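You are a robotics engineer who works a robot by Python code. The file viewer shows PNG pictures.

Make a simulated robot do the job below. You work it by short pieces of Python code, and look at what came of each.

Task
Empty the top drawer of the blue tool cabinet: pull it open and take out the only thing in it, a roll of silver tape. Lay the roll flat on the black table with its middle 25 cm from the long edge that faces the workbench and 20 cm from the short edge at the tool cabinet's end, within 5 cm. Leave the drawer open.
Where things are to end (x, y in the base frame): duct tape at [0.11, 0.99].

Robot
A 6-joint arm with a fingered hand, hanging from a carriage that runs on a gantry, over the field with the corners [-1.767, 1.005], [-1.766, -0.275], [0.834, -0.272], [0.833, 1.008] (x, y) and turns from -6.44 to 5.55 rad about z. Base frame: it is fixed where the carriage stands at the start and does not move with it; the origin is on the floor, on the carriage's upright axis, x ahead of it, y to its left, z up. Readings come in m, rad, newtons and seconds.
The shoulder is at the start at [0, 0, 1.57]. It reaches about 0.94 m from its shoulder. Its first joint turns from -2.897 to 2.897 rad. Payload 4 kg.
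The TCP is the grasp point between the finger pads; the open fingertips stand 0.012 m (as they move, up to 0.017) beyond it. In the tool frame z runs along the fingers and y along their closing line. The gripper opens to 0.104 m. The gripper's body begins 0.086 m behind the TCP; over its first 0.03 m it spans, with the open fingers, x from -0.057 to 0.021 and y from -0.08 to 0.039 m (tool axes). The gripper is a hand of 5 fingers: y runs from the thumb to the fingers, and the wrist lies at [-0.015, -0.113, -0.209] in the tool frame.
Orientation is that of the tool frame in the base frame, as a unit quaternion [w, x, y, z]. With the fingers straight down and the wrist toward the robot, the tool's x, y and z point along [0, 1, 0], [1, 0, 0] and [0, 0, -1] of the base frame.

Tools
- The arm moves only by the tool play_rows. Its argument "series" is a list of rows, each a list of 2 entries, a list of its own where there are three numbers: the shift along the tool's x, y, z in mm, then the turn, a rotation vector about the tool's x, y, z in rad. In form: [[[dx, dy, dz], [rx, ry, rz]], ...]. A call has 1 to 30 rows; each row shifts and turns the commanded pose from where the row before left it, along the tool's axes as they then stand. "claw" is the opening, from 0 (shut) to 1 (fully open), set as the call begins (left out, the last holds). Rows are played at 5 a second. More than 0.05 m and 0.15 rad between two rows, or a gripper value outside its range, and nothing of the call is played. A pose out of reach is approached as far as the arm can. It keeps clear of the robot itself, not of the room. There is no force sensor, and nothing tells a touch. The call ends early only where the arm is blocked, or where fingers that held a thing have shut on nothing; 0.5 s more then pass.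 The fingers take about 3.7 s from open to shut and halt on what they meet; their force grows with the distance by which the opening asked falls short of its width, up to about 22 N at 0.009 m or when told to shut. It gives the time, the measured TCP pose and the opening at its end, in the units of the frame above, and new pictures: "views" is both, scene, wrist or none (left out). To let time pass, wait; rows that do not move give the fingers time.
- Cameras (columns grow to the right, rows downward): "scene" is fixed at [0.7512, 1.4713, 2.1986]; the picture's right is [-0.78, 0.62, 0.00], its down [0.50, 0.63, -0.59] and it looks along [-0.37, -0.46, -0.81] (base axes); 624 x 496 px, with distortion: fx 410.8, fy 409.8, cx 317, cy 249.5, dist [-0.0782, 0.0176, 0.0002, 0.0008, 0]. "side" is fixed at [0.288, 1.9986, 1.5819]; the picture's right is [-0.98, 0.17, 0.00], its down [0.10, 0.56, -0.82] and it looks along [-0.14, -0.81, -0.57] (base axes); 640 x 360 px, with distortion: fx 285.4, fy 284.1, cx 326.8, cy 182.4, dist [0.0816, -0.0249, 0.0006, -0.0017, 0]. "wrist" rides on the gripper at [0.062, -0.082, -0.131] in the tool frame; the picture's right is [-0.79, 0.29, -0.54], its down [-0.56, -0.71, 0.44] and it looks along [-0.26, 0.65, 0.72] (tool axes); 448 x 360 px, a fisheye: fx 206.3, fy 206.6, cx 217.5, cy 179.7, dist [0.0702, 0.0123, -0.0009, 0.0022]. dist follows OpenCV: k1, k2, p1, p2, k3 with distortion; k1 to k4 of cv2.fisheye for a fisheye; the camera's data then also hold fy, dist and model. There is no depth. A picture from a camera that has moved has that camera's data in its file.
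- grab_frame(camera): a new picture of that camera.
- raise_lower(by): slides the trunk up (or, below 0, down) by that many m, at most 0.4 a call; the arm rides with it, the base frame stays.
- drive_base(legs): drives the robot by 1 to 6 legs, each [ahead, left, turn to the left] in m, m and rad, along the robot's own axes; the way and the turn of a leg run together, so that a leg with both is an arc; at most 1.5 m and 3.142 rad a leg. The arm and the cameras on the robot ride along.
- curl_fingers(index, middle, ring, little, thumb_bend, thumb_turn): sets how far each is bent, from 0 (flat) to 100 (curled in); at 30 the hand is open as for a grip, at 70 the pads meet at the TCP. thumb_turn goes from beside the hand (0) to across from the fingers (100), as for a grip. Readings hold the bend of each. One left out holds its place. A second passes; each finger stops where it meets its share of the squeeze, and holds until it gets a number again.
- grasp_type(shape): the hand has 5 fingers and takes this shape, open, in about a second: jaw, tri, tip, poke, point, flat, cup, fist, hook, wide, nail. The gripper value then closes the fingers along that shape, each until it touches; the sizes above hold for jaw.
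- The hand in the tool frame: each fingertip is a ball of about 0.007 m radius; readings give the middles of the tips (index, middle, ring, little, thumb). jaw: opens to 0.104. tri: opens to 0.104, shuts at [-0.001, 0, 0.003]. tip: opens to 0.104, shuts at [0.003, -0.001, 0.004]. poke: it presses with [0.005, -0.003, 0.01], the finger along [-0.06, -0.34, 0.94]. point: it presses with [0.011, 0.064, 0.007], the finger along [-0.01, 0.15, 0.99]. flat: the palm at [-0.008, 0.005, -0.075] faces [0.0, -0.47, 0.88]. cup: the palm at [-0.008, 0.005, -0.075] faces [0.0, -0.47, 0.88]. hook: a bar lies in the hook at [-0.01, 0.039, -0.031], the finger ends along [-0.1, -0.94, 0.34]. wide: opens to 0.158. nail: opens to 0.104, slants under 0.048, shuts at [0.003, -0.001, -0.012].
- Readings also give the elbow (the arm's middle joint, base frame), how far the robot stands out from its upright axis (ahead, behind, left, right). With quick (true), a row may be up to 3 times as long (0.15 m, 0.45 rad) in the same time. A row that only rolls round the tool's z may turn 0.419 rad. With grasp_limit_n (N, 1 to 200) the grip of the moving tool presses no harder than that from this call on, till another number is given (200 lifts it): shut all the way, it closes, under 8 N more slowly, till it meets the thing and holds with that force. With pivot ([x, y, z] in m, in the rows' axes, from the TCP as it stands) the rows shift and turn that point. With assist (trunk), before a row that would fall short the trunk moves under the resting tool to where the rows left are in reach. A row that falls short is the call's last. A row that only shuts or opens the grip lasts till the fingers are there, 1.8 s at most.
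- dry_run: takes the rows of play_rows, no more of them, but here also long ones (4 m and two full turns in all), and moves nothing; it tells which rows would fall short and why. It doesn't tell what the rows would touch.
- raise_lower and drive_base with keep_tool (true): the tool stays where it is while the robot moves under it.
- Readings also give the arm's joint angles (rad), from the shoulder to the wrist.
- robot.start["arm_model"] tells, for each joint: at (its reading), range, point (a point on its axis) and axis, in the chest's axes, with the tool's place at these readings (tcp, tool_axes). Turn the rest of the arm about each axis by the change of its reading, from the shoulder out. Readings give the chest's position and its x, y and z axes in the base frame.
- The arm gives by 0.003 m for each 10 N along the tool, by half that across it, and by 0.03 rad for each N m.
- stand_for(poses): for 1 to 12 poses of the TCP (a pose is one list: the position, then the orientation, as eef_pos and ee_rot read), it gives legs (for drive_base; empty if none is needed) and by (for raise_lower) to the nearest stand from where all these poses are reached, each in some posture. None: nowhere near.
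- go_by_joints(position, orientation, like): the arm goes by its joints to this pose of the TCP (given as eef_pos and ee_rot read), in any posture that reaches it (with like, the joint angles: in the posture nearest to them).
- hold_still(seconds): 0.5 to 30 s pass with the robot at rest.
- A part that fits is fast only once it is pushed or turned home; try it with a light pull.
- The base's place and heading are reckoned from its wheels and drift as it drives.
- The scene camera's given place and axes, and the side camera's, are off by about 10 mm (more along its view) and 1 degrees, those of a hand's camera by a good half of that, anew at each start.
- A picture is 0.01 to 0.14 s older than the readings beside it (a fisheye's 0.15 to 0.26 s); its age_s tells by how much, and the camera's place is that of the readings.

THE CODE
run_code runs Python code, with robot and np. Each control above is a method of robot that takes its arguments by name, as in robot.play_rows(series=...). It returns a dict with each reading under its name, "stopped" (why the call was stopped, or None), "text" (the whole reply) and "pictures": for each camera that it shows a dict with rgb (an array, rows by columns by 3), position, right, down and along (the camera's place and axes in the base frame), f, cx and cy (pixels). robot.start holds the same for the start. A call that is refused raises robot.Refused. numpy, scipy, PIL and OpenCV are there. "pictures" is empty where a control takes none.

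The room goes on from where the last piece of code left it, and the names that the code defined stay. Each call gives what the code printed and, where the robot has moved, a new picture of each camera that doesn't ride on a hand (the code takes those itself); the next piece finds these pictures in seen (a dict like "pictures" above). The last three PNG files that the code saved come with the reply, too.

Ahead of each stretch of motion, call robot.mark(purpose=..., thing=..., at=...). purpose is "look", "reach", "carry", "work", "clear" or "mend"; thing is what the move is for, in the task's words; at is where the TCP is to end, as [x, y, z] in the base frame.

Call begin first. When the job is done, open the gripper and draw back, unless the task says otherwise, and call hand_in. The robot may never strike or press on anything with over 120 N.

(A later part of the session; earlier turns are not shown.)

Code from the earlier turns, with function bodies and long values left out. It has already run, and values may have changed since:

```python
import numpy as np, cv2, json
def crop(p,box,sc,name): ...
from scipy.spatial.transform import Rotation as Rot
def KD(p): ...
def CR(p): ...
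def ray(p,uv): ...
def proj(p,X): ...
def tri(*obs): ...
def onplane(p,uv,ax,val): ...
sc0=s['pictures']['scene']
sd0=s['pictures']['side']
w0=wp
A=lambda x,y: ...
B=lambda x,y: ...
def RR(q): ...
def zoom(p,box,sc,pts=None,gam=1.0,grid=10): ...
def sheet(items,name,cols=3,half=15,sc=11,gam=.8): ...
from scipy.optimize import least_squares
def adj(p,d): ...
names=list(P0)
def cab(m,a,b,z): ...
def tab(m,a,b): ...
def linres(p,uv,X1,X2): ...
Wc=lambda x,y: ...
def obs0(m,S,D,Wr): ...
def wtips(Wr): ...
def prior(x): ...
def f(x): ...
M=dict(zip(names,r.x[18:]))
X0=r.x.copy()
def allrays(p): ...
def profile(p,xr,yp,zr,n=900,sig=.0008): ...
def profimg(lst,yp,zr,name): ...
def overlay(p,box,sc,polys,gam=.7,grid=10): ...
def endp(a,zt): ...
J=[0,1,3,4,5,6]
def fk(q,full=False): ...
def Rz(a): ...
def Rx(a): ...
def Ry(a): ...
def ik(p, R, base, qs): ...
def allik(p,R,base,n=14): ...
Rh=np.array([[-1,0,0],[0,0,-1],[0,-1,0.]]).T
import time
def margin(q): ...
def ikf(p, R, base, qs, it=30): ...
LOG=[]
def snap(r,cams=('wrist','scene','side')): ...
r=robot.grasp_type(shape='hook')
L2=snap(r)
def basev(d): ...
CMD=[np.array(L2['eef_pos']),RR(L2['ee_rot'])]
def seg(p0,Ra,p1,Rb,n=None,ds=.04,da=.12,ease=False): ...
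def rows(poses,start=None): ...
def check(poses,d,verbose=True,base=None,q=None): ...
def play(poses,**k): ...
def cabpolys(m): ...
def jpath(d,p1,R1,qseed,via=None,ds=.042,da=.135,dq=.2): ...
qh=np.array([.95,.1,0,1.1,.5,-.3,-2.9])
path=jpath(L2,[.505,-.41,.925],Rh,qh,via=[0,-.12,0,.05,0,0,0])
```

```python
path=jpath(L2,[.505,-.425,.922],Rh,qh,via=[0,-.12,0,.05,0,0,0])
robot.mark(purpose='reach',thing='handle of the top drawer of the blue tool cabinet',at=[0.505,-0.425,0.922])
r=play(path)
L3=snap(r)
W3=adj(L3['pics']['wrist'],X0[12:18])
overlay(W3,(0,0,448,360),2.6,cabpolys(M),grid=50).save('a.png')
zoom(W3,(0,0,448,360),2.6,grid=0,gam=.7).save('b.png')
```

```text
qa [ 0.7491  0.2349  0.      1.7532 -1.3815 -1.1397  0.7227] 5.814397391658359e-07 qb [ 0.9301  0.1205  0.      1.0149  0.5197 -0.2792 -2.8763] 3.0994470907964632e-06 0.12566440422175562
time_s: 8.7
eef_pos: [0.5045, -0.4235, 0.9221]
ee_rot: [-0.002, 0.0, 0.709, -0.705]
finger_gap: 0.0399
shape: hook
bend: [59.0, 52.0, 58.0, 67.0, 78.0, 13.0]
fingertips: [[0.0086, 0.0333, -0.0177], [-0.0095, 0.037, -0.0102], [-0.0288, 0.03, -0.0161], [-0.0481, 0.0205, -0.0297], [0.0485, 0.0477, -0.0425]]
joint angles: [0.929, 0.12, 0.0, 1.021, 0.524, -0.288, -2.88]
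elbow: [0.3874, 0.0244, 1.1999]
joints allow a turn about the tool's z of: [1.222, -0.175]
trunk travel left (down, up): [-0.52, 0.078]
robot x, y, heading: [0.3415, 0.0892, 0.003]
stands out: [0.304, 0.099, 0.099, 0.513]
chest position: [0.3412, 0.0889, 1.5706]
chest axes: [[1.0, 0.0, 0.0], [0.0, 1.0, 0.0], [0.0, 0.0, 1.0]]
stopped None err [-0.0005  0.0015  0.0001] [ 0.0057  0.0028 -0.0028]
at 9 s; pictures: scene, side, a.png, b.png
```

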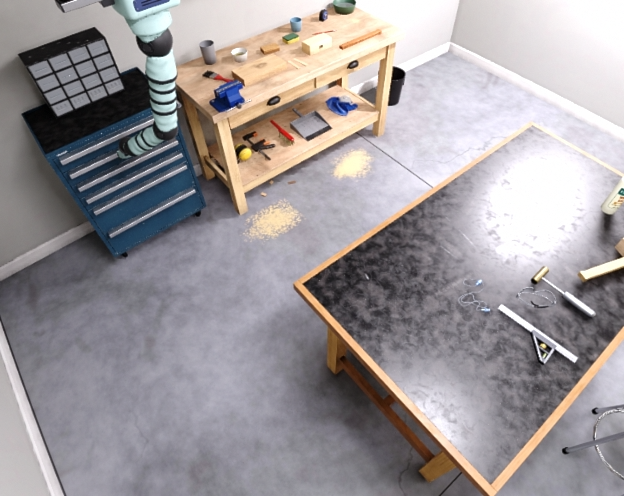

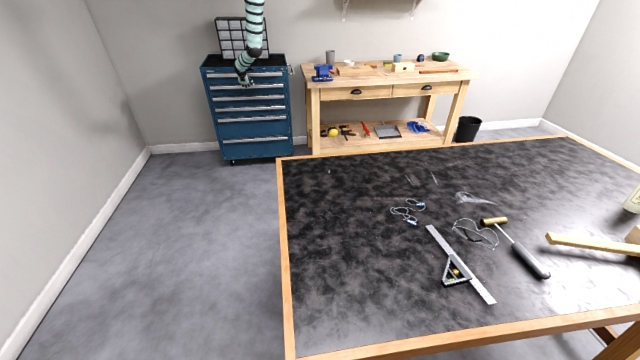

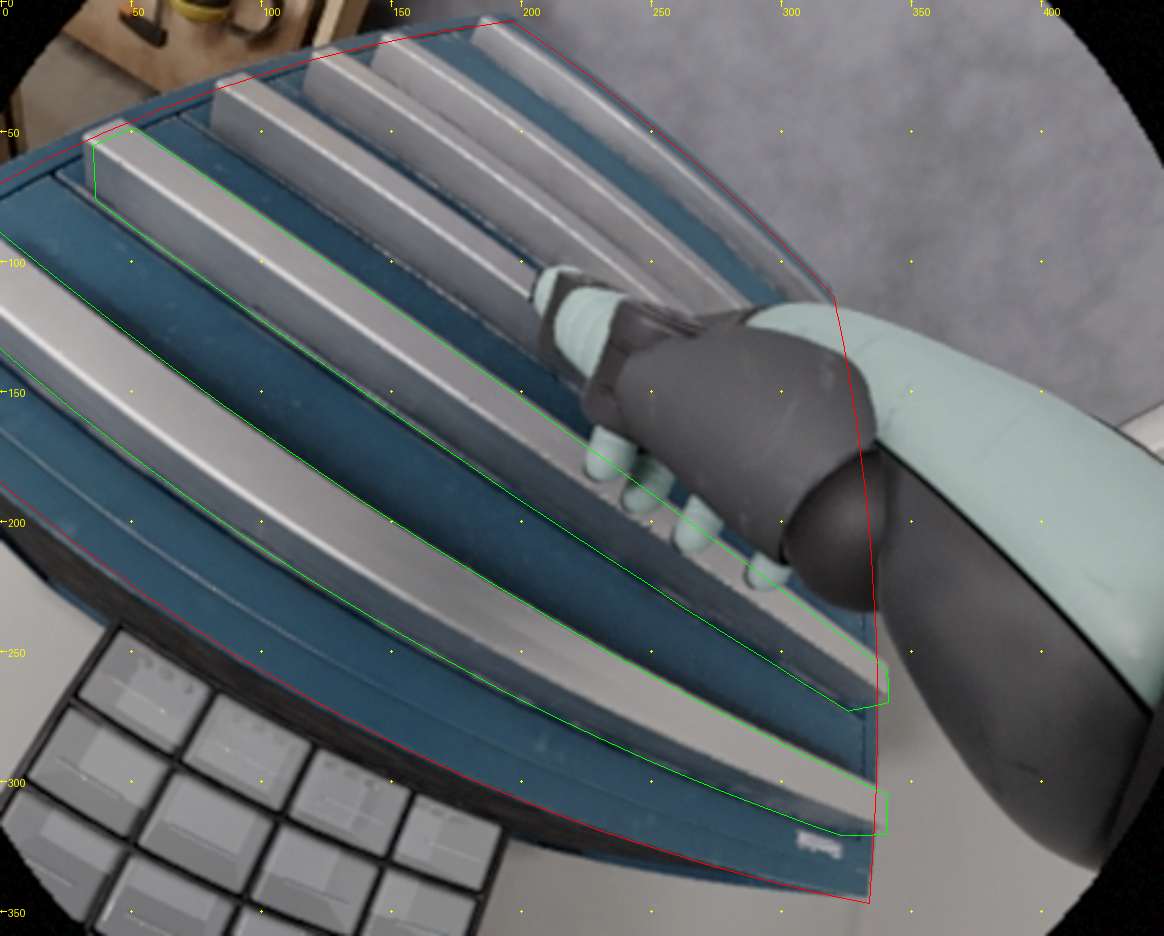

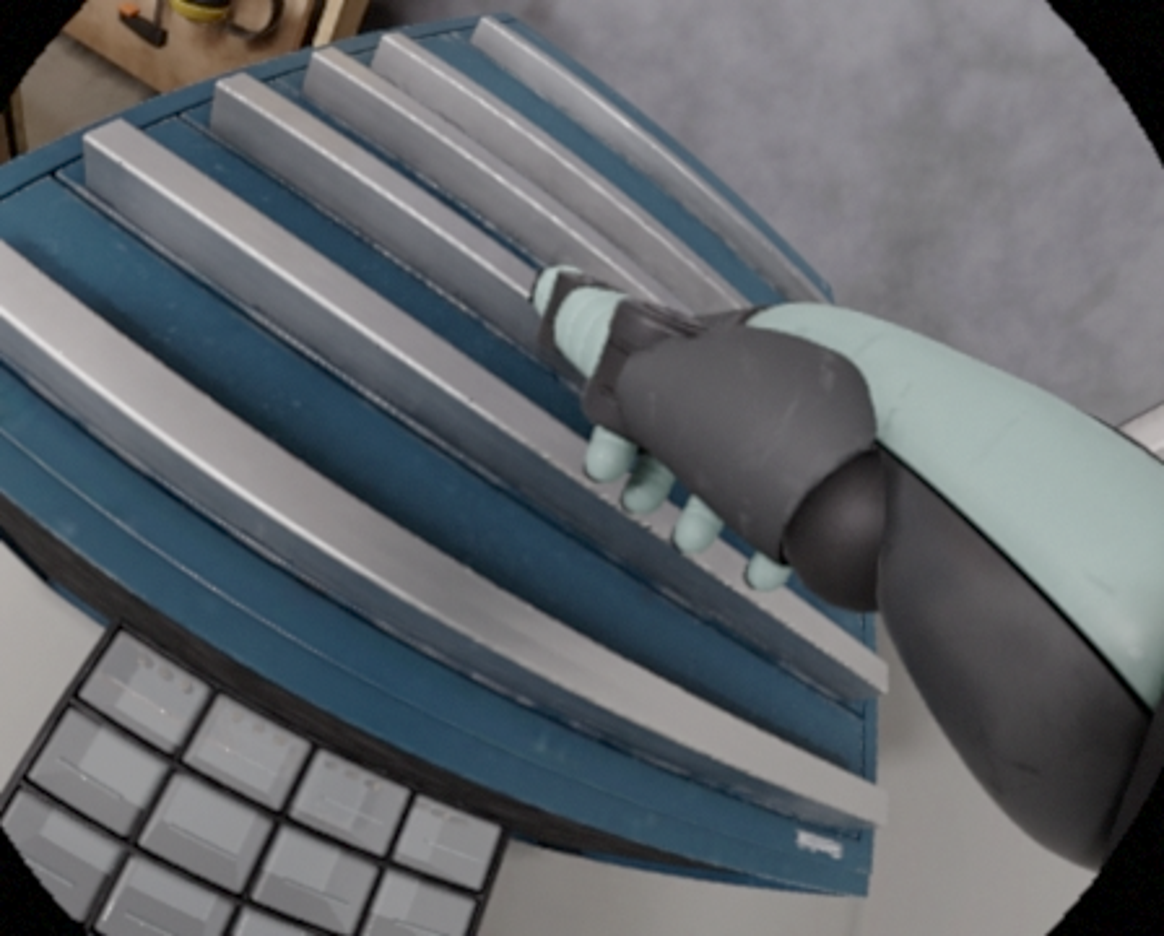

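```python
w2=L2['pics']['wrist'];w3=L3['pics']['wrist']
sheet([(w3,x) for x in [(38,52),(28,70),(192,15),(332,268),(332,312),(326,336),(315,112),(150,18),(88,36)]],'a.png',gam=.6)
sheet([(w3,x) for x in [(15,100),(15,128),(15,150),(150,202),(135,225),(128,240),(240,182),(280,210)]]+[(w2,(194,305))],'b.png',gam=.6)
```

```text
at 9 s; pictures: a.png, b.png
```

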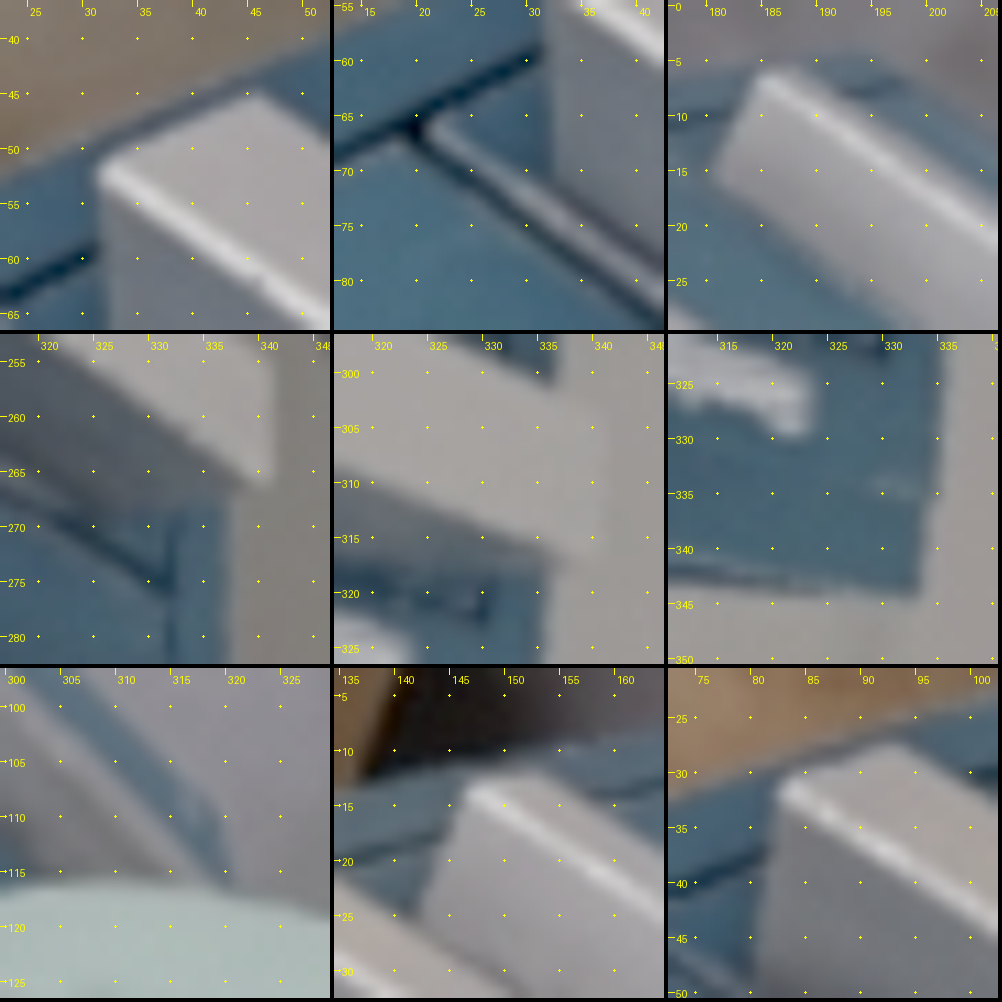

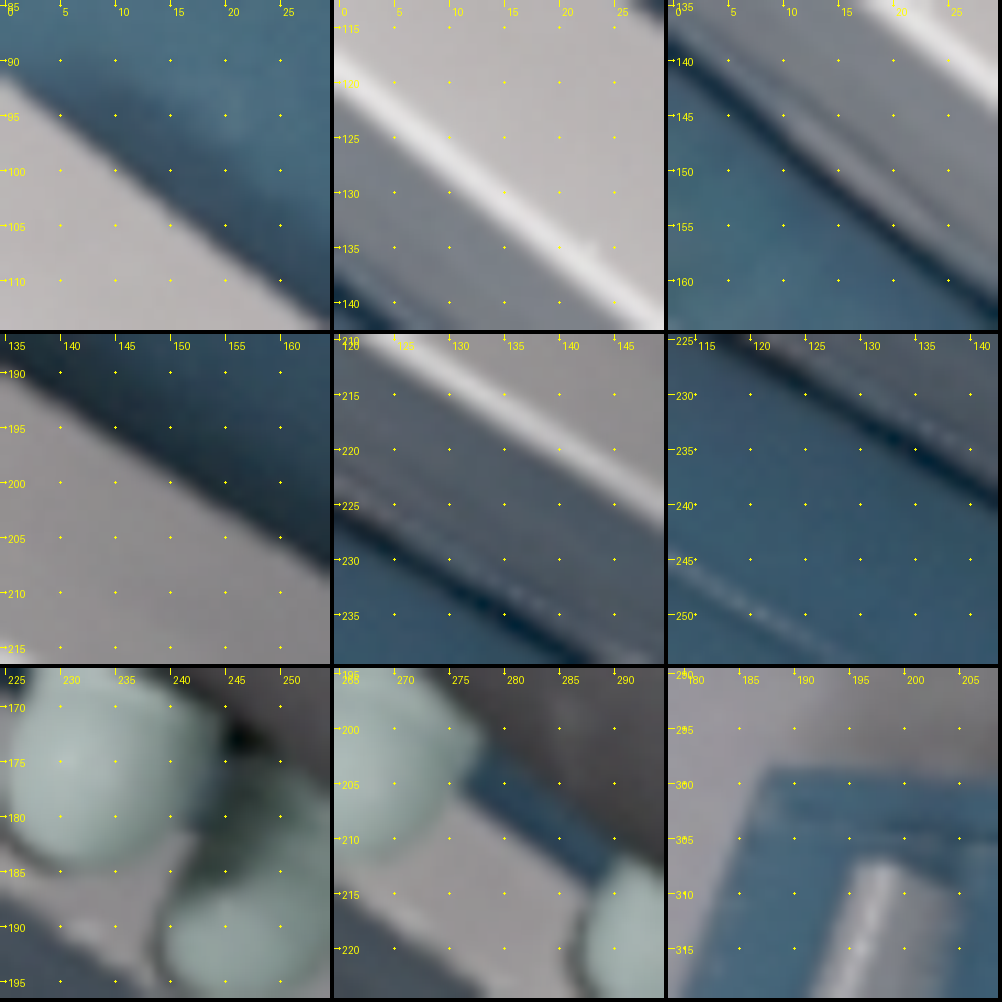

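```python
def tipsw(d): return np.array(d['eef_pos'])+np.array(d['fingertips'])@RR(d['ee_rot']).T
def shift(p,d):
    q=dict(p);q['position']=np.array(p['position'])+d[:3];q['right'],q['down'],q['along']=(Rot.from_rotvec(d[3:6]).as_matrix()@CR(p)).T;return q
nb=len(X0)
def f2(x):
    m=dict(zip(names,x[18:nb]));e=x[nb:];dw=x[12:18]
    Wa=shift(adj(w0,dw),e[0:6]);Wb=shift(adj(w2,dw),e[6:12]);Wc_=shift(adj(w3,dw),e[12:18]);fy=e[18]
    r_=obs0(m,adj(sc0,x[:6]),adj(sd0,x[6:12]),Wa)+wtips(adj(w0,dw))+prior(x)
    r_+=list(e[:18]/np.array([.003,.003,.0007,.002,.002,.003]+[.0007]*3+[.002]*3+[.0005]*3+[.002]*3))
    W=m['W']/2;h=m['hw']/2;hy=m['hy'];hh=m['hh']
    O=[(Wb,(348.5,296.3),cab(m,W,0,m['zt'])),(Wb,(187.3,298.6),cab(m,W,0,m['zb'])),(Wb,(199,306.8),cab(m,h,hy,m['h6t'])),
       (Wb,(323.8,314),cab(m,h,hy,m['h1t'])),(Wb,(314.4,314.3),cab(m,h,hy,m['h1t']-hh)),(Wb,(330.5,316.8),cab(m,h,fy,m['h1t'])),
       (Wb,(291,314.4),cab(m,h,hy,m['h2t'])),(Wb,(283.5,314.4),cab(m,h,hy,m['h2t']-hh)),(Wb,(298.3,317.2),cab(m,h,fy,m['h2t'])),
       (Wc_,(31.4,51.6),cab(m,-h,hy,m['h2t'])),(Wc_,(46,44.9),cab(m,-h,hy,m['h2t']-hh)),(Wc_,(32.4,71),cab(m,-h,fy,m['h2t'])),
       (Wc_,(184.8,6.5),cab(m,-h,hy,m['h6t'])),(Wc_,(180.5,15.8),cab(m,-h,fy,m['h6t'])),(Wc_,(146.5,13.3),cab(m,-h,hy,m['h5t'])),
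       (Wc_,(341.3,266.8),cab(m,h,hy,m['h2t'])),(Wc_,(341,317.8),cab(m,h,hy,m['h1t'])),(Wc_,(333.3,344.6),cab(m,W,0,m['zt'])),(Wc_,(195.7,4.5),cab(m,-W,0,m['zb']))]
    for p,uv,X in O: r_+=list((proj(p,X)[0]-uv)/.5)
    L=lambda y,z:(cab(m,-1,y,z),cab(m,1,y,z))
    for uv,l in [((10,99.7),L(hy,m['h1t']-hh)),((150,200.1),L(hy,m['h1t']-hh)),((335,300.7),L(hy,m['h1t']-hh)),((15,131.6),L(hy,m['h1t'])),((135,216.6),L(hy,m['h1t'])),((15,147.3),L(fy,m['h1t'])),((282,210),L(hy,m['h2t']-hh)),((270,218.8),L(hy,m['h2t']))]:
        r_+=[v/.5 for v in linres(Wc_,uv,*l)]
    return np.array(r_)
r2=least_squares(f2,np.r_[X0,np.zeros(19)],loss='soft_l1')
sd=np.sqrt(np.diag(np.linalg.inv(r2.jac.T@r2.jac)));X1=r2.x;M=dict(zip(names,X1[18:nb]))
print(X1[:18].reshape(3,6));print(X1[nb:],sd[-1])
for n,v,e in zip(names,X1[18:nb],sd[18:nb]): print(n,round(v,4),round(e,4))
print(np.round(r2.fun[-46:],1))
print('lip front',cab(M,0,M['hy'],M['h1t']-M['hh']),'face',cab(M,0,X1[-1],M['h1t']))
CAL={'scene':X1[:6],'side':X1[6:12],'wrist':X1[12:18]}
def cam(d,c): return adj(d['pics'][c],CAL[c])
print(tipsw(L3))
im=overlay(cam(L3,'wrist'),(0,0,448,360),2.6,cabpolys(M),grid=50);im.save('a.png')
zoom(w3,(190,90,340,240),6,pts=proj(cam(L3,'wrist'),tipsw(L3)),gam=.7).save('b.png')
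```

```text
[[-0.0007 -0.0029  0.0199 -0.0157 -0.0059 -0.0027]
 [-0.0181  0.0045 -0.0085 -0.0036 -0.0082  0.0077]
 [-0.0108 -0.0005  0.0063  0.0015 -0.0012  0.0113]]
[-0.0004 -0.0002 -0.     -0.0002  0.0002 -0.0002  0.0003  0.0001 -0.0002
  0.0001  0.0003  0.0014  0.0001 -0.0001  0.0002 -0.0003 -0.0031 -0.0004
  0.0037] 0.0015820769065528217
cx 0.5118 0.0015
cy -0.5178 0.0028
yaw -0.0023 0.003
W 0.6736 0.0032
Dp 0.4477 0.0056
zt 0.97 0.0023
zb 0.1256 0.006
hw 0.5816 0.0026
hy 0.0353 0.0013
h1t 0.9286 0.0023
hh 0.024 0.0006
h2t 0.8355 0.0026
h5t 0.5577 0.004
h6t 0.3506 0.0045
tx 0.2983 0.0035
ty 0.7683 0.0061
tz 0.8511 0.0061
tyaw -0.0025 0.0033
tL 1.5637 0.0102
tW 0.8998 0.0057
rim 0.0249 0.0017
bx 0.0344 0.0035
by -0.3502 0.0085
bz 0.8826 0.0056
bt 0.0477 0.0037
rx -2.9529 0.0149
ry -0.9495 0.015
rx2 1.6315 0.0073
ryaw -0.0048 0.0048
[-0.8 -0.6  0.2 -0.   0.   1.4 -0.5  0.1  0.1  0.  -0.  -0.3 -0.1  0.1
  0.4 -0.1  0.2 -0.3 -0.3 -0.3  0.1  0.2  0.2  0.7  1.1 -0.1 -0.1 -0.7
  0.1  0.   0.2  0.  -0.4  0.1  0.   0.5 -0.8  0.3  0.5  0.9 -0.4 -1.2
 -2.   1.6 -1.7  2.2]
lip front [ 0.5119 -0.4825  0.9046] face [ 0.5118 -0.5141  0.9286]
[[ 0.4959 -0.4056  0.8889]
 [ 0.5139 -0.4131  0.8851]
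 [ 0.5333 -0.4073  0.8921]
 [ 0.5526 -0.3938  0.9016]
 [ 0.456  -0.3806  0.8748]]
at 9 s; pictures: a.png, b.png
```

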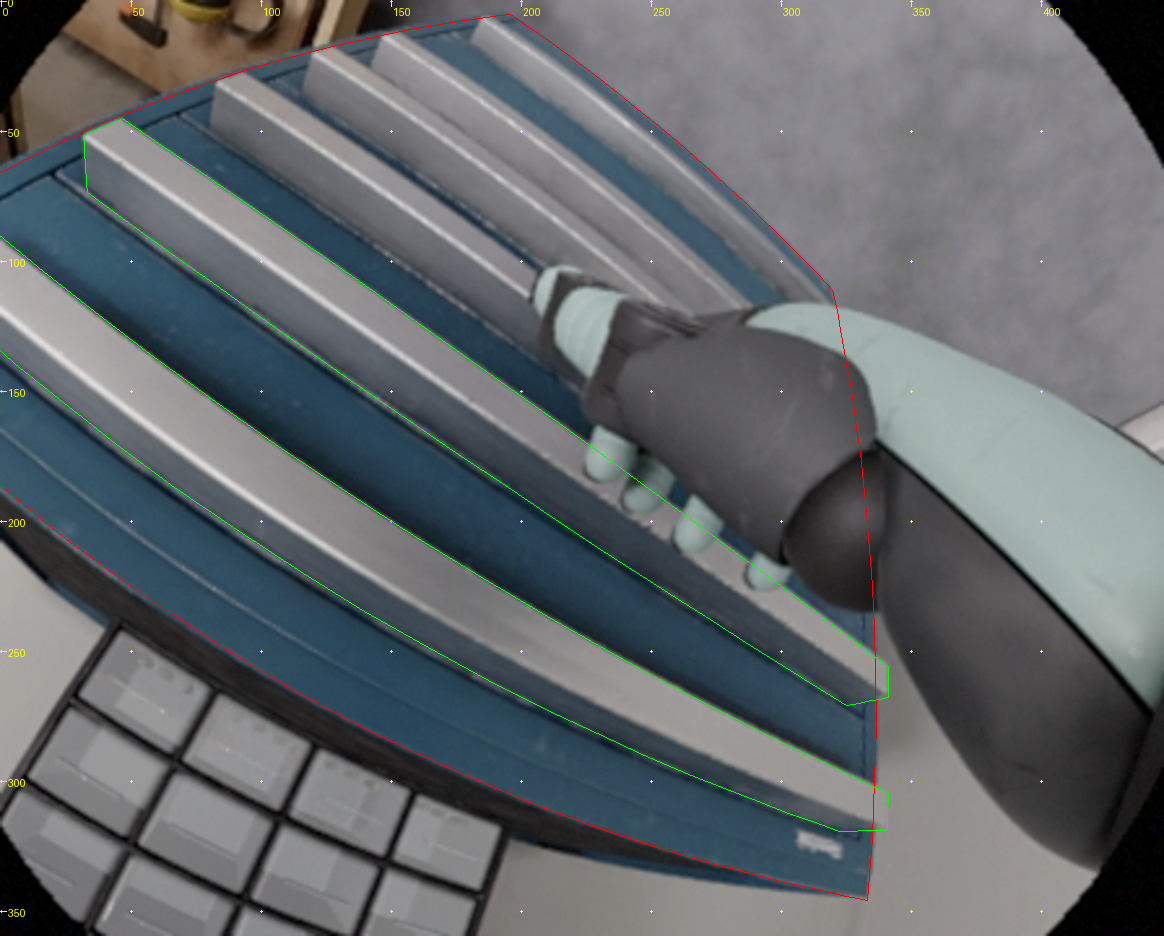

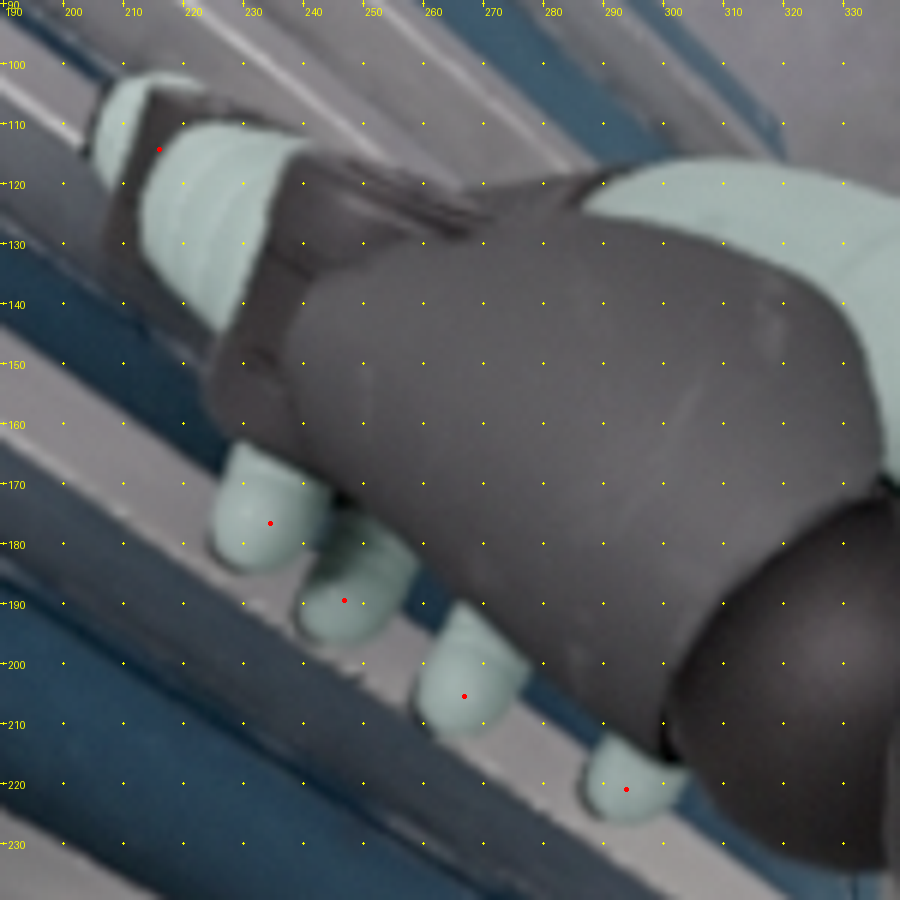

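```python
robot.mark(purpose='reach',thing='handle of the top drawer of the blue tool cabinet',at=[0.505,-0.516,0.944])
r=robot.curl_fingers(little=45);print(r['text'])
L4=snap(r);print(tipsw(L4))
ins=seg(*CMD,[.505,-.47,.918],Rh,n=2)+seg([.505,-.47,.918],Rh,[.505,-.516,.918],Rh,n=4)
up=seg([.505,-.516,.918],Rh,[.505,-.516,.944],Rh,n=3)
pull=seg([.505,-.516,.944],Rh,[.505,-.156,.944],Rh,n=12)
check(ins+up+pull,L4);print(robot.dry_run(series=rows(ins+up+pull))['text'])
zoom(L4['pics']['wrist'],(190,90,340,240),6,pts=proj(cam(L4,'wrist'),tipsw(L4)),gam=.7).save('b.png')
```

```text
time_s: 9.9
eef_pos: [0.5048, -0.4234, 0.922]
ee_rot: [-0.001, 0.001, 0.708, -0.706]
finger_gap: 0.0347
shape: fingers
bend: [59.0, 52.0, 58.0, 73.0, 78.0, 13.0]
fingertips: [[0.0086, 0.0333, -0.0177], [-0.0095, 0.037, -0.0102], [-0.0288, 0.03, -0.0161], [-0.0447, 0.0088, -0.0234], [0.0485, 0.0477, -0.0425]]
joint angles: [0.927, 0.12, 0.0, 1.019, 0.525, -0.29, -2.876]
elbow: [0.3874, 0.0244, 1.1999]
trunk travel left (down, up): [-0.52, 0.078]
robot x, y, heading: [0.3415, 0.0892, 0.003]
stands out: [0.304, 0.099, 0.099, 0.513]
chest position: [0.3412, 0.0889, 1.5706]
chest axes: [[1.0, 0.0, 0.0], [0.0, 1.0, 0.0], [0.0, 0.0, 1.0]]
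[[ 0.4963 -0.4056  0.8888]
 [ 0.5143 -0.4131  0.885 ]
 [ 0.5336 -0.4073  0.892 ]
 [ 0.5496 -0.4001  0.9133]
 [ 0.4564 -0.3806  0.8744]]
[ 0.505 -0.448  0.92 ] [ 0.97  0.18  0.92  0.48 -0.25 -2.88] m 0.12 e 0.0000 elb [0.4  0.   1.21] w [ 0.52 -0.17  1.06]
[ 0.505 -0.47   0.918] [ 1.01  0.26  0.81  0.45 -0.2  -2.88] m 0.12 e 0.0000 elb [ 0.41 -0.02  1.22] w [ 0.52 -0.19  1.07]
[ 0.505 -0.482  0.918] [ 1.03  0.3   0.75  0.43 -0.18 -2.88] m 0.12 e 0.0000 elb [ 0.42 -0.04  1.22] w [ 0.52 -0.2   1.07]
[ 0.505 -0.493  0.918] [ 1.05  0.34  0.69  0.42 -0.16 -2.88] m 0.13 e 0.0000 elb [ 0.42 -0.05  1.23] w [ 0.52 -0.22  1.07]
[ 0.505 -0.504  0.918] [ 1.06  0.39  0.6   0.4  -0.12 -2.87] m 0.13 e 0.0000 elb [ 0.43 -0.07  1.24] w [ 0.52 -0.23  1.07]
[ 0.505 -0.516  0.918] [ 1.08  0.45  0.5   0.39 -0.08 -2.86] m 0.14 e 0.0000 elb [ 0.43 -0.08  1.25] w [ 0.52 -0.24  1.07]
[ 0.505 -0.516  0.927] [ 1.08  0.41  0.61  0.39 -0.14 -2.89] m 0.12 e 0.0000 elb [ 0.43 -0.07  1.24] w [ 0.52 -0.24  1.08]
[ 0.505 -0.516  0.935] [ 1.08  0.37  0.7   0.4  -0.19 -2.91] m 0.09 e 0.0000 elb [ 0.42 -0.06  1.23] w [ 0.52 -0.24  1.08]
[ 0.505 -0.516  0.944] [ 1.08  0.35  0.77  0.4  -0.24 -2.93] m 0.07 e 0.0000 elb [ 0.42 -0.05  1.23] w [ 0.52 -0.24  1.09]
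[ 0.505 -0.486  0.944] [ 1.03  0.25  0.92  0.44 -0.29 -2.93] m 0.07 e 0.0000 elb [ 0.41 -0.02  1.22] w [ 0.52 -0.2   1.09]
[ 0.505 -0.456  0.944] [ 0.99  0.16  1.04  0.48 -0.33 -2.93] m 0.07 e 0.0000 elb [0.4  0.01 1.21] w [ 0.51 -0.17  1.08]
[ 0.505 -0.426  0.944] [ 0.93  0.09  1.14  0.54 -0.36 -2.92] m 0.08 e 0.0000 elb [0.38 0.03 1.2 ] w [ 0.51 -0.14  1.08]
[ 0.505 -0.396  0.944] [ 0.86  0.02  1.22  0.59 -0.38 -2.91] m 0.09 e 0.0000 elb [0.37 0.05 1.2 ] w [ 0.51 -0.11  1.08]
[ 0.505 -0.366  0.944] [ 0.78 -0.04  1.28  0.66 -0.4  -2.89] m 0.11 e 0.0000 elb [0.36 0.07 1.19] w [ 0.51 -0.08  1.08]
[ 0.505 -0.336  0.944] [ 0.69 -0.1   1.33  0.74 -0.41 -2.86] m 0.14 e 0.0000 elb [0.34 0.09 1.19] w [ 0.51 -0.05  1.08]
[ 0.505 -0.306  0.944] [ 0.58 -0.15  1.37  0.83 -0.43 -2.83] m 0.18 e 0.0000 elb [0.33 0.1  1.19] w [ 0.51 -0.02  1.08]
[ 0.505 -0.276  0.944] [ 0.45 -0.19  1.4   0.93 -0.46 -2.79] m 0.22 e 0.0000 elb [0.31 0.1  1.19] w [0.51 0.01 1.07]
[ 0.505 -0.246  0.944] [ 0.3  -0.22  1.42  1.05 -0.5  -2.74] m 0.26 e 0.0000 elb [0.3 0.1 1.2] w [0.51 0.04 1.07]
[ 0.505 -0.216  0.944] [ 0.13 -0.24  1.42  1.19 -0.55 -2.69] m 0.28 e 0.0000 elb [0.29 0.1  1.2 ] w [0.5  0.07 1.07]
[ 0.505 -0.186  0.944] [-0.06 -0.24  1.41  1.33 -0.61 -2.64] m 0.14 e 0.0000 elb [0.29 0.09 1.2 ] w [0.5  0.1  1.06]
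[ 0.505 -0.156  0.944] [-0.24 -0.23  1.38  1.48 -0.68 -2.6 ] m -0.01 e 0.0000 elb [0.29 0.08 1.2 ] w [0.49 0.13 1.06]
would fall short: row 21 (row 21: joint 4 at its end (1 is at the shoulder); short by 0.004 m and 0.0 rad; the last pose is in reach with the trunk moved by 0.05 m; with assist the robot looks for a place from which the rows are in reach)
fingertips at the last pose, as now bent (base frame): [[0.495, -0.138, 0.911], [0.514, -0.145, 0.907], [0.533, -0.139, 0.913], [0.549, -0.132, 0.935], [0.455, -0.113, 0.896]]
at 10 s; pictures: scene, side, b.png
```

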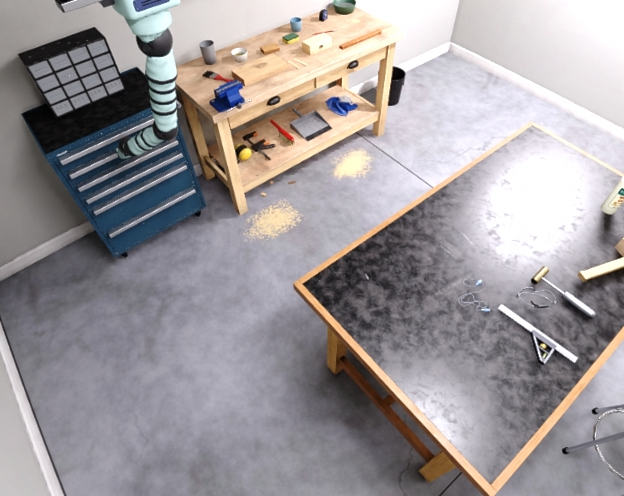

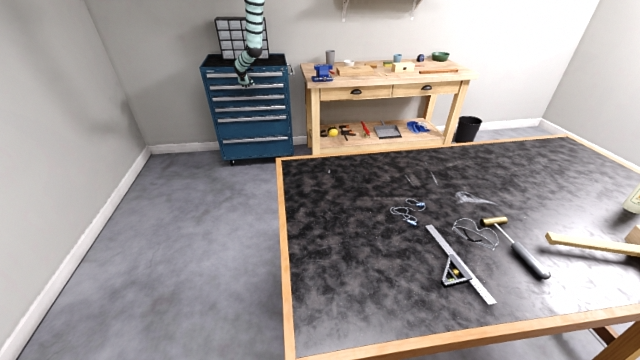

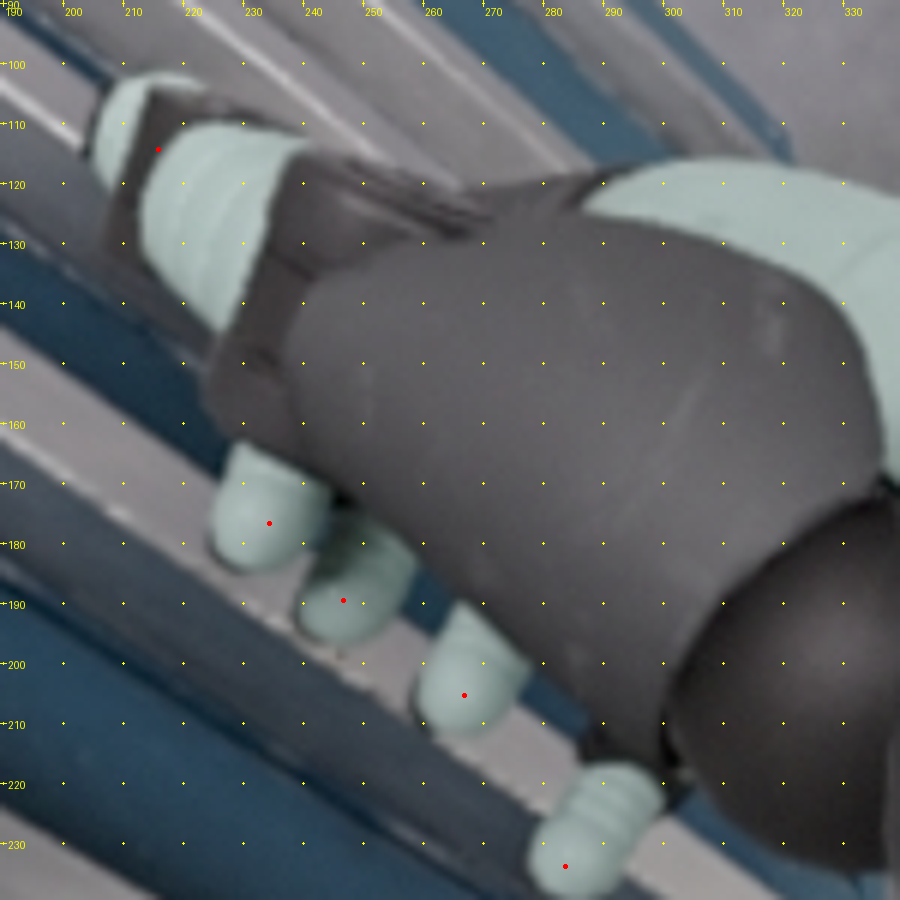

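```python
g=robot.grab_frame(camera='wrist');print({k:v for k,v in g.items() if k!='pictures'})
print(robot.dry_run(series=[[[0,0,0],[0,0,0]]])['text'])
zoom(g['pictures']['wrist'],(190,90,340,260),6,pts=proj(cam(L4,'wrist'),tipsw(L4)),gam=.7).save('b.png')
```

```text
{'stopped': None, 'text': 'taken', 'taken': ''}
every row is in reach
fingertips at the last pose, as now bent (base frame): [[0.495, -0.407, 0.889], [0.514, -0.414, 0.885], [0.533, -0.408, 0.891], [0.549, -0.401, 0.913], [0.455, -0.382, 0.874]]
at 10 s; pictures: scene, side, b.png
```

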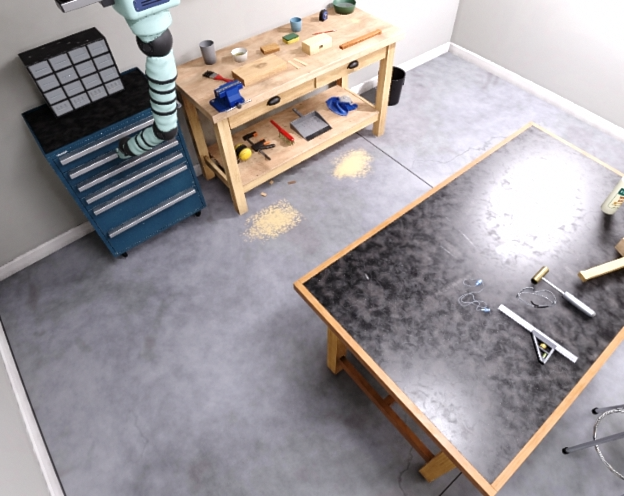

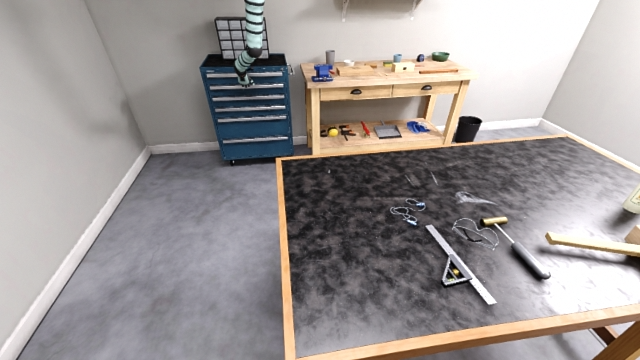

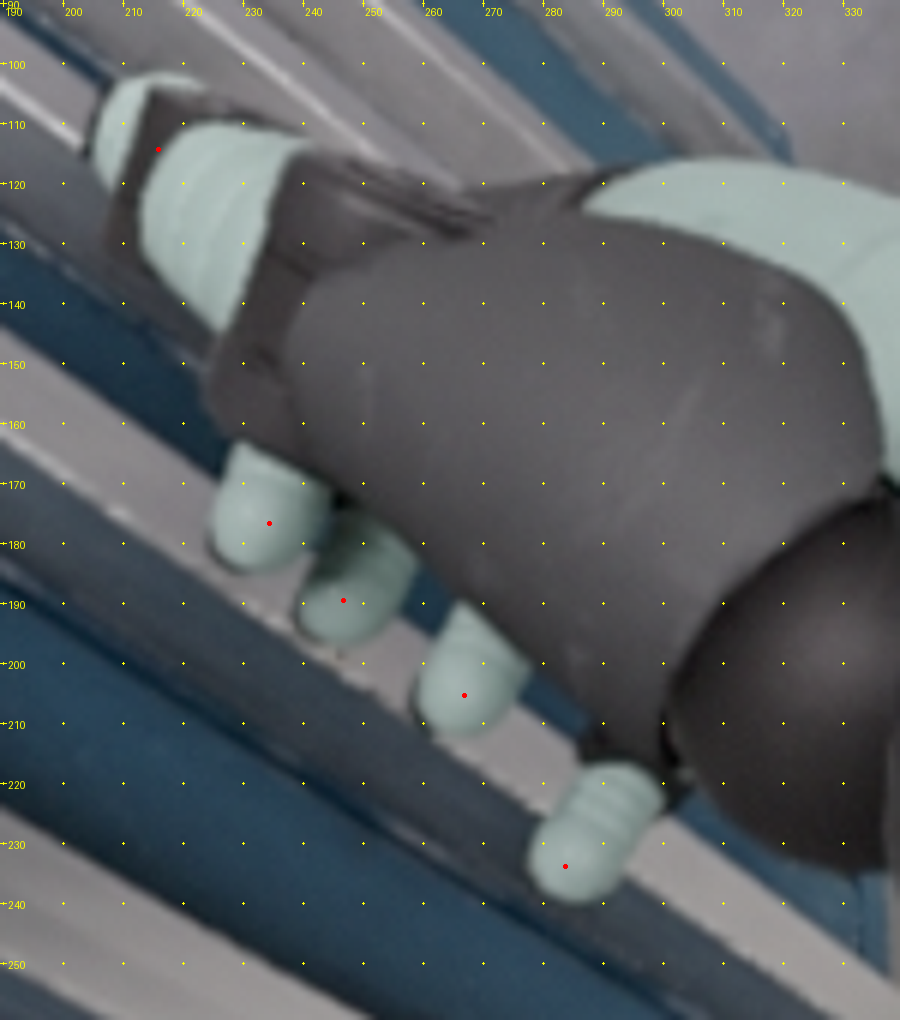

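```python
r=play(seg(*CMD,[.505,-.47,.918],Rh,n=4))
L5=snap(r);print(tipsw(L5))
overlay(cam(L5,'wrist'),(0,0,448,360),2.6,cabpolys(M),grid=50).save('a.png')
```

```text
time_s: 11.3
eef_pos: [0.5052, -0.4699, 0.9165]
ee_rot: [-0.002, 0.002, 0.708, -0.706]
finger_gap: 0.0347
shape: fingers
bend: [59.0, 52.0, 58.0, 62.0, 78.0, 13.0]
fingertips: [[0.0086, 0.0333, -0.0177], [-0.0095, 0.037, -0.0102], [-0.0288, 0.03, -0.0161], [-0.0465, 0.0204, -0.0135], [0.0485, 0.0477, -0.0425]]
joint angles: [1.012, 0.258, 0.0, 0.815, 0.45, -0.211, -2.878]
elbow: [0.4111, -0.0232, 1.2146]
joints allow a turn about the tool's z of: [1.047, -0.349]
trunk travel left (down, up): [-0.52, 0.078]
robot x, y, heading: [0.3415, 0.0892, 0.003]
stands out: [0.304, 0.098, 0.098, 0.559]
chest position: [0.3412, 0.0889, 1.5706]
chest axes: [[1.0, 0.0, 0.0], [0.0, 1.0, 0.0], [0.0, 0.0, 1.0]]
stopped None err [ 0.0002  0.0001 -0.0015] [ 0.0028  0.     -0.0057]
[[ 0.4967 -0.4521  0.8833]
 [ 0.5148 -0.4596  0.8795]
 [ 0.5341 -0.4539  0.8865]
 [ 0.5518 -0.4566  0.8961]
 [ 0.4569 -0.427   0.8689]]
at 11 s; pictures: scene, side, a.png
```

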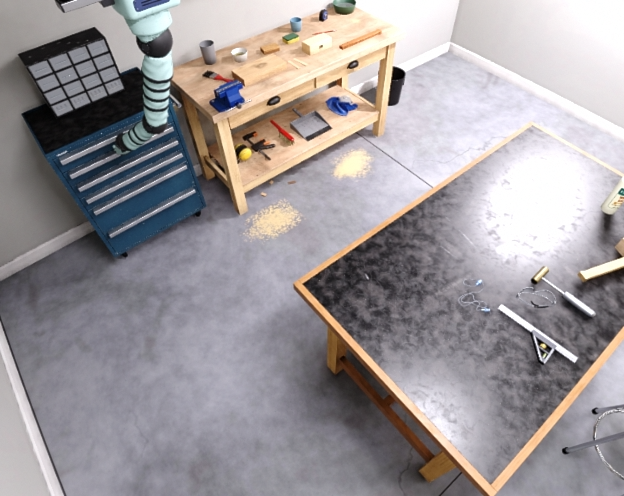

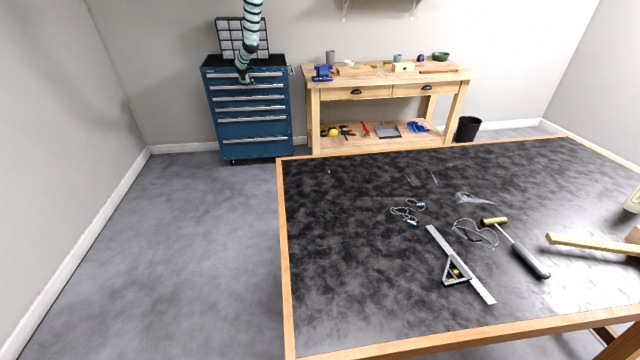

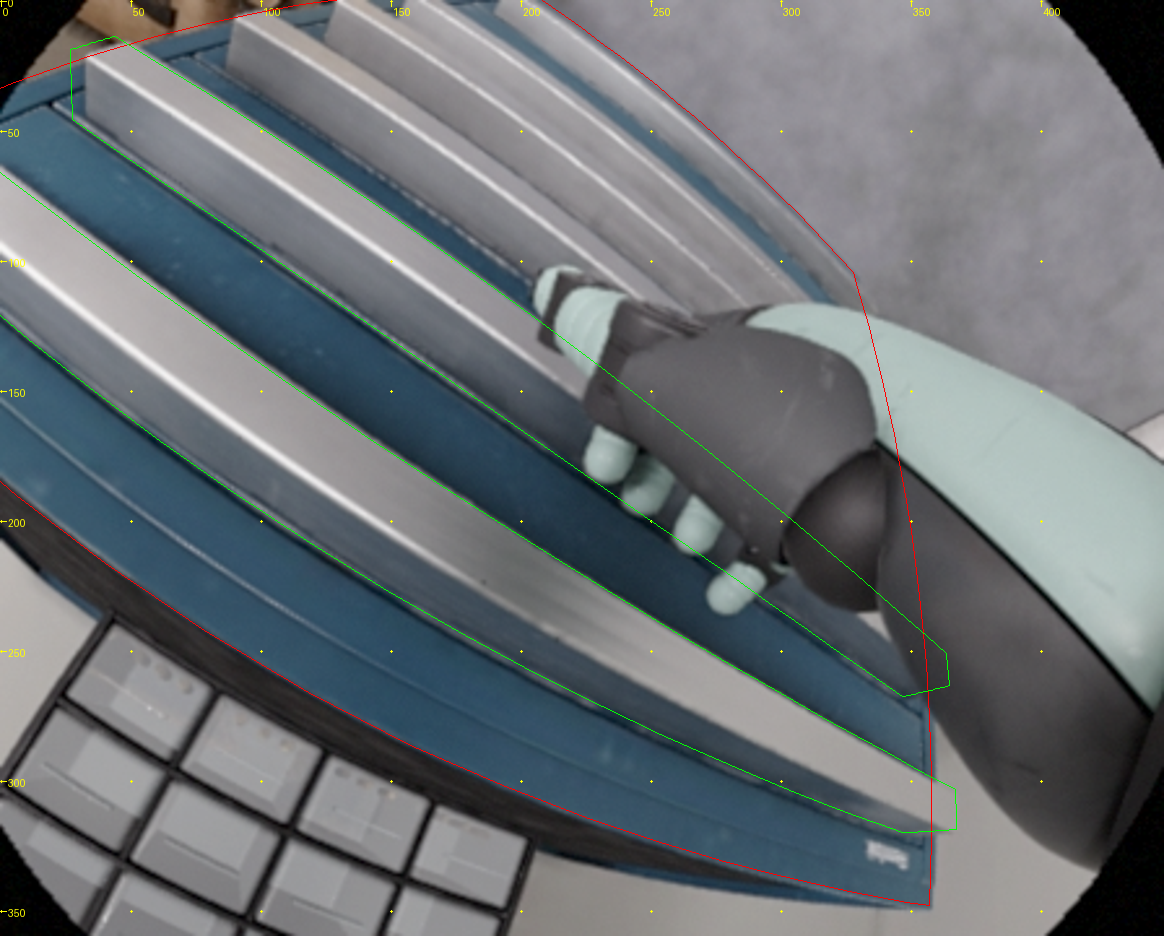

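```python
L5b=snap(r)
print({k:v for k,v in L5b['pics']['wrist'].items() if k!='rgb'});print({k:v for k,v in L5['pics']['wrist'].items() if k!='rgb'})
overlay(cam(L5b,'wrist'),(0,0,448,360),2.6,cabpolys(M),grid=50).save('a.png')
overlay(cam(L4,'wrist'),(0,0,448,360),2.6,cabpolys(M),grid=50).save('b.png')
```

```text
{'position': array([ 0.4428, -0.3384,  1.0006]), 'right': array([ 0.7914,  0.5403, -0.2861]), 'down': array([ 0.5556, -0.4404,  0.7053]), 'along': array([ 0.2551, -0.7171, -0.6486]), 'f': 206.3, 'cx': 217.5, 'cy': 179.7, 'fy': 206.6, 'dist': array([ 0.0702,  0.0123, -0.0009,  0.0022]), 'model': 'fisheye', 'age_s': 0.198}
{'position': array([ 0.4428, -0.3384,  1.0006]), 'right': array([ 0.7914,  0.5403, -0.2861]), 'down': array([ 0.5556, -0.4404,  0.7053]), 'along': array([ 0.2551, -0.7171, -0.6486]), 'f': 206.3, 'cx': 217.5, 'cy': 179.7, 'fy': 206.6, 'dist': array([ 0.0702,  0.0123, -0.0009,  0.0022]), 'model': 'fisheye', 'age_s': 0.198}
at 11 s; pictures: a.png, b.png
```

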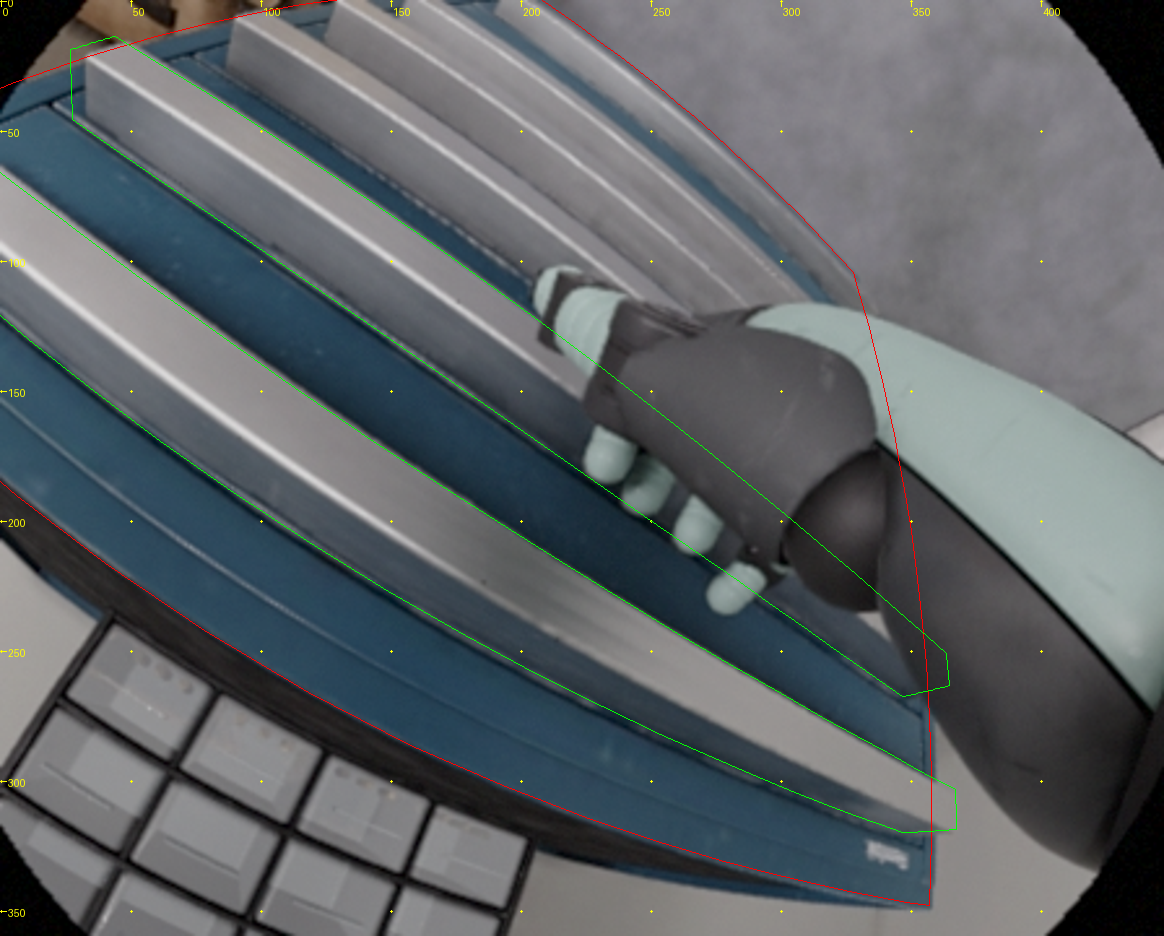

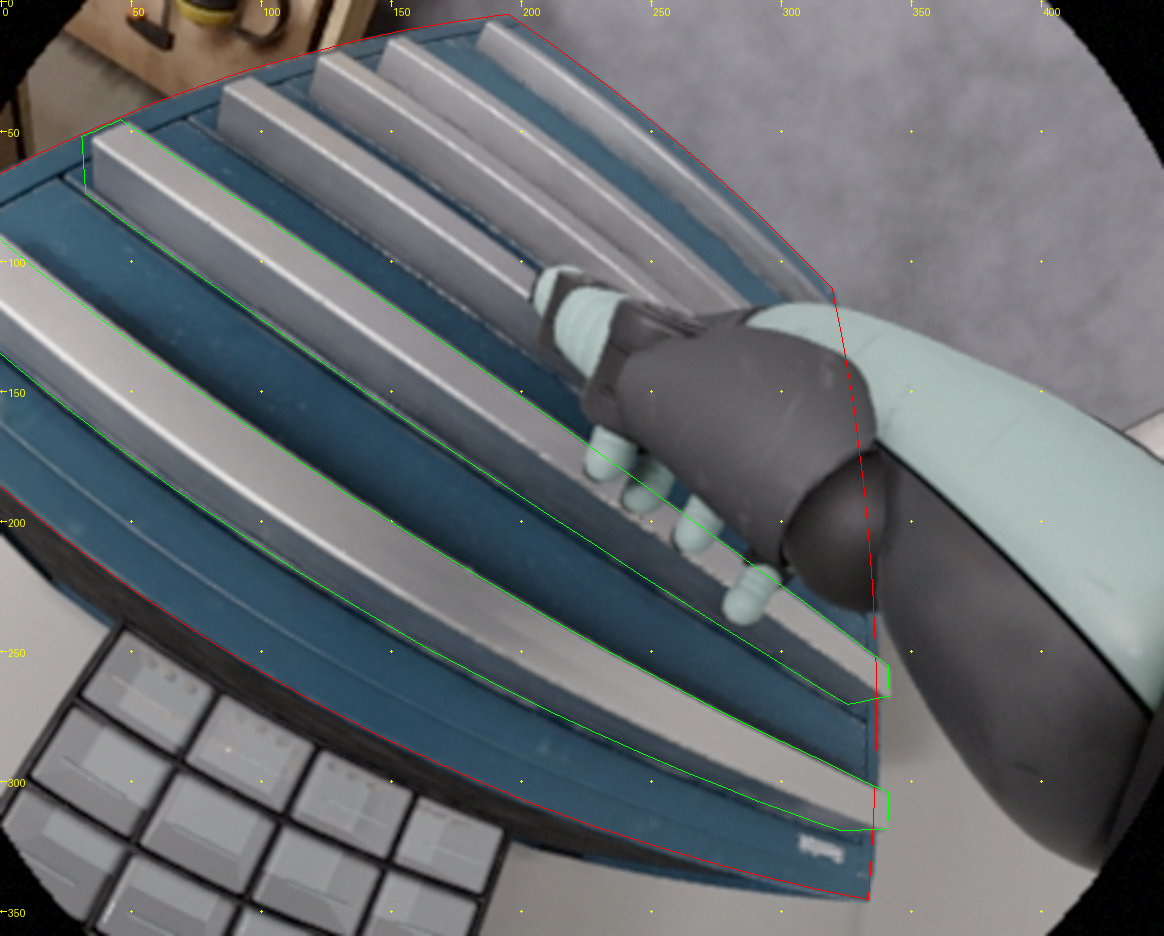

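```python
time.sleep(0.6)
L5c=snap(r);w4=L4['pics']['wrist'];w5=L5c['pics']['wrist']
print(w5['age_s'],w5['position'],np.abs(w5['rgb'].astype(float)-L5['pics']['wrist']['rgb']).mean())
def flow(pa,pb,uv,init=None):
    ga,gb=[cv2.cvtColor(p['rgb'],cv2.COLOR_RGB2GRAY) for p in(pa,pb)]
    a=np.array(uv,np.float32).reshape(-1,1,2);b=a.copy() if init is None else np.array(init,np.float32).reshape(-1,1,2)
    o,st,e=cv2.calcOpticalFlowPyrLK(ga,gb,a,b,winSize=(17,17),maxLevel=1,flags=cv2.OPTFLOW_USE_INITIAL_FLOW);return o[:,0]
p3=[(31.4,51.6),(46,44.9),(32.4,71),(184.8,6.5),(180.5,15.8),(146.5,13.3),(341.3,266.8),(341,317.8),(333.3,344.6),(195.7,4.5)]
p4=flow(w3,w4,p3);print(p4-p3)
print(flow(L5['pics']['wrist'],w5,[(33,22),(358,349),(42,236),(205,322)]))
sheet([(w4,x) for x in [(15,100),(15,135),(150,202),(135,225),(332,312),(280,210)]]+[(w5,(38,25)),(w5,(30,48)),(w5,(355,335))],'a.png',gam=.6)
sheet([(w5,x) for x in [(15,75),(15,105),(15,130),(170,180),(150,205),(140,218),(345,295)]],'b.png',gam=.6)
```

```text
0.198 [ 0.4428 -0.3384  1.0006] 5.460313326719577
[[3.147  1.2856]
 [3.255  1.2887]
 [2.9617 0.9128]
 [2.0099 1.8475]
 [1.9741 2.0604]
 [2.2551 1.8403]
 [1.0123 1.8831]
 [0.4974 1.8821]
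 [0.4797 1.7073]
 [2.0765 1.8134]]
[[ 33.2321  22.0956]
 [358.2754 349.3607]
 [ 41.843  236.1505]
 [204.8759 322.1087]]
at 11 s; pictures: a.png, b.png
```

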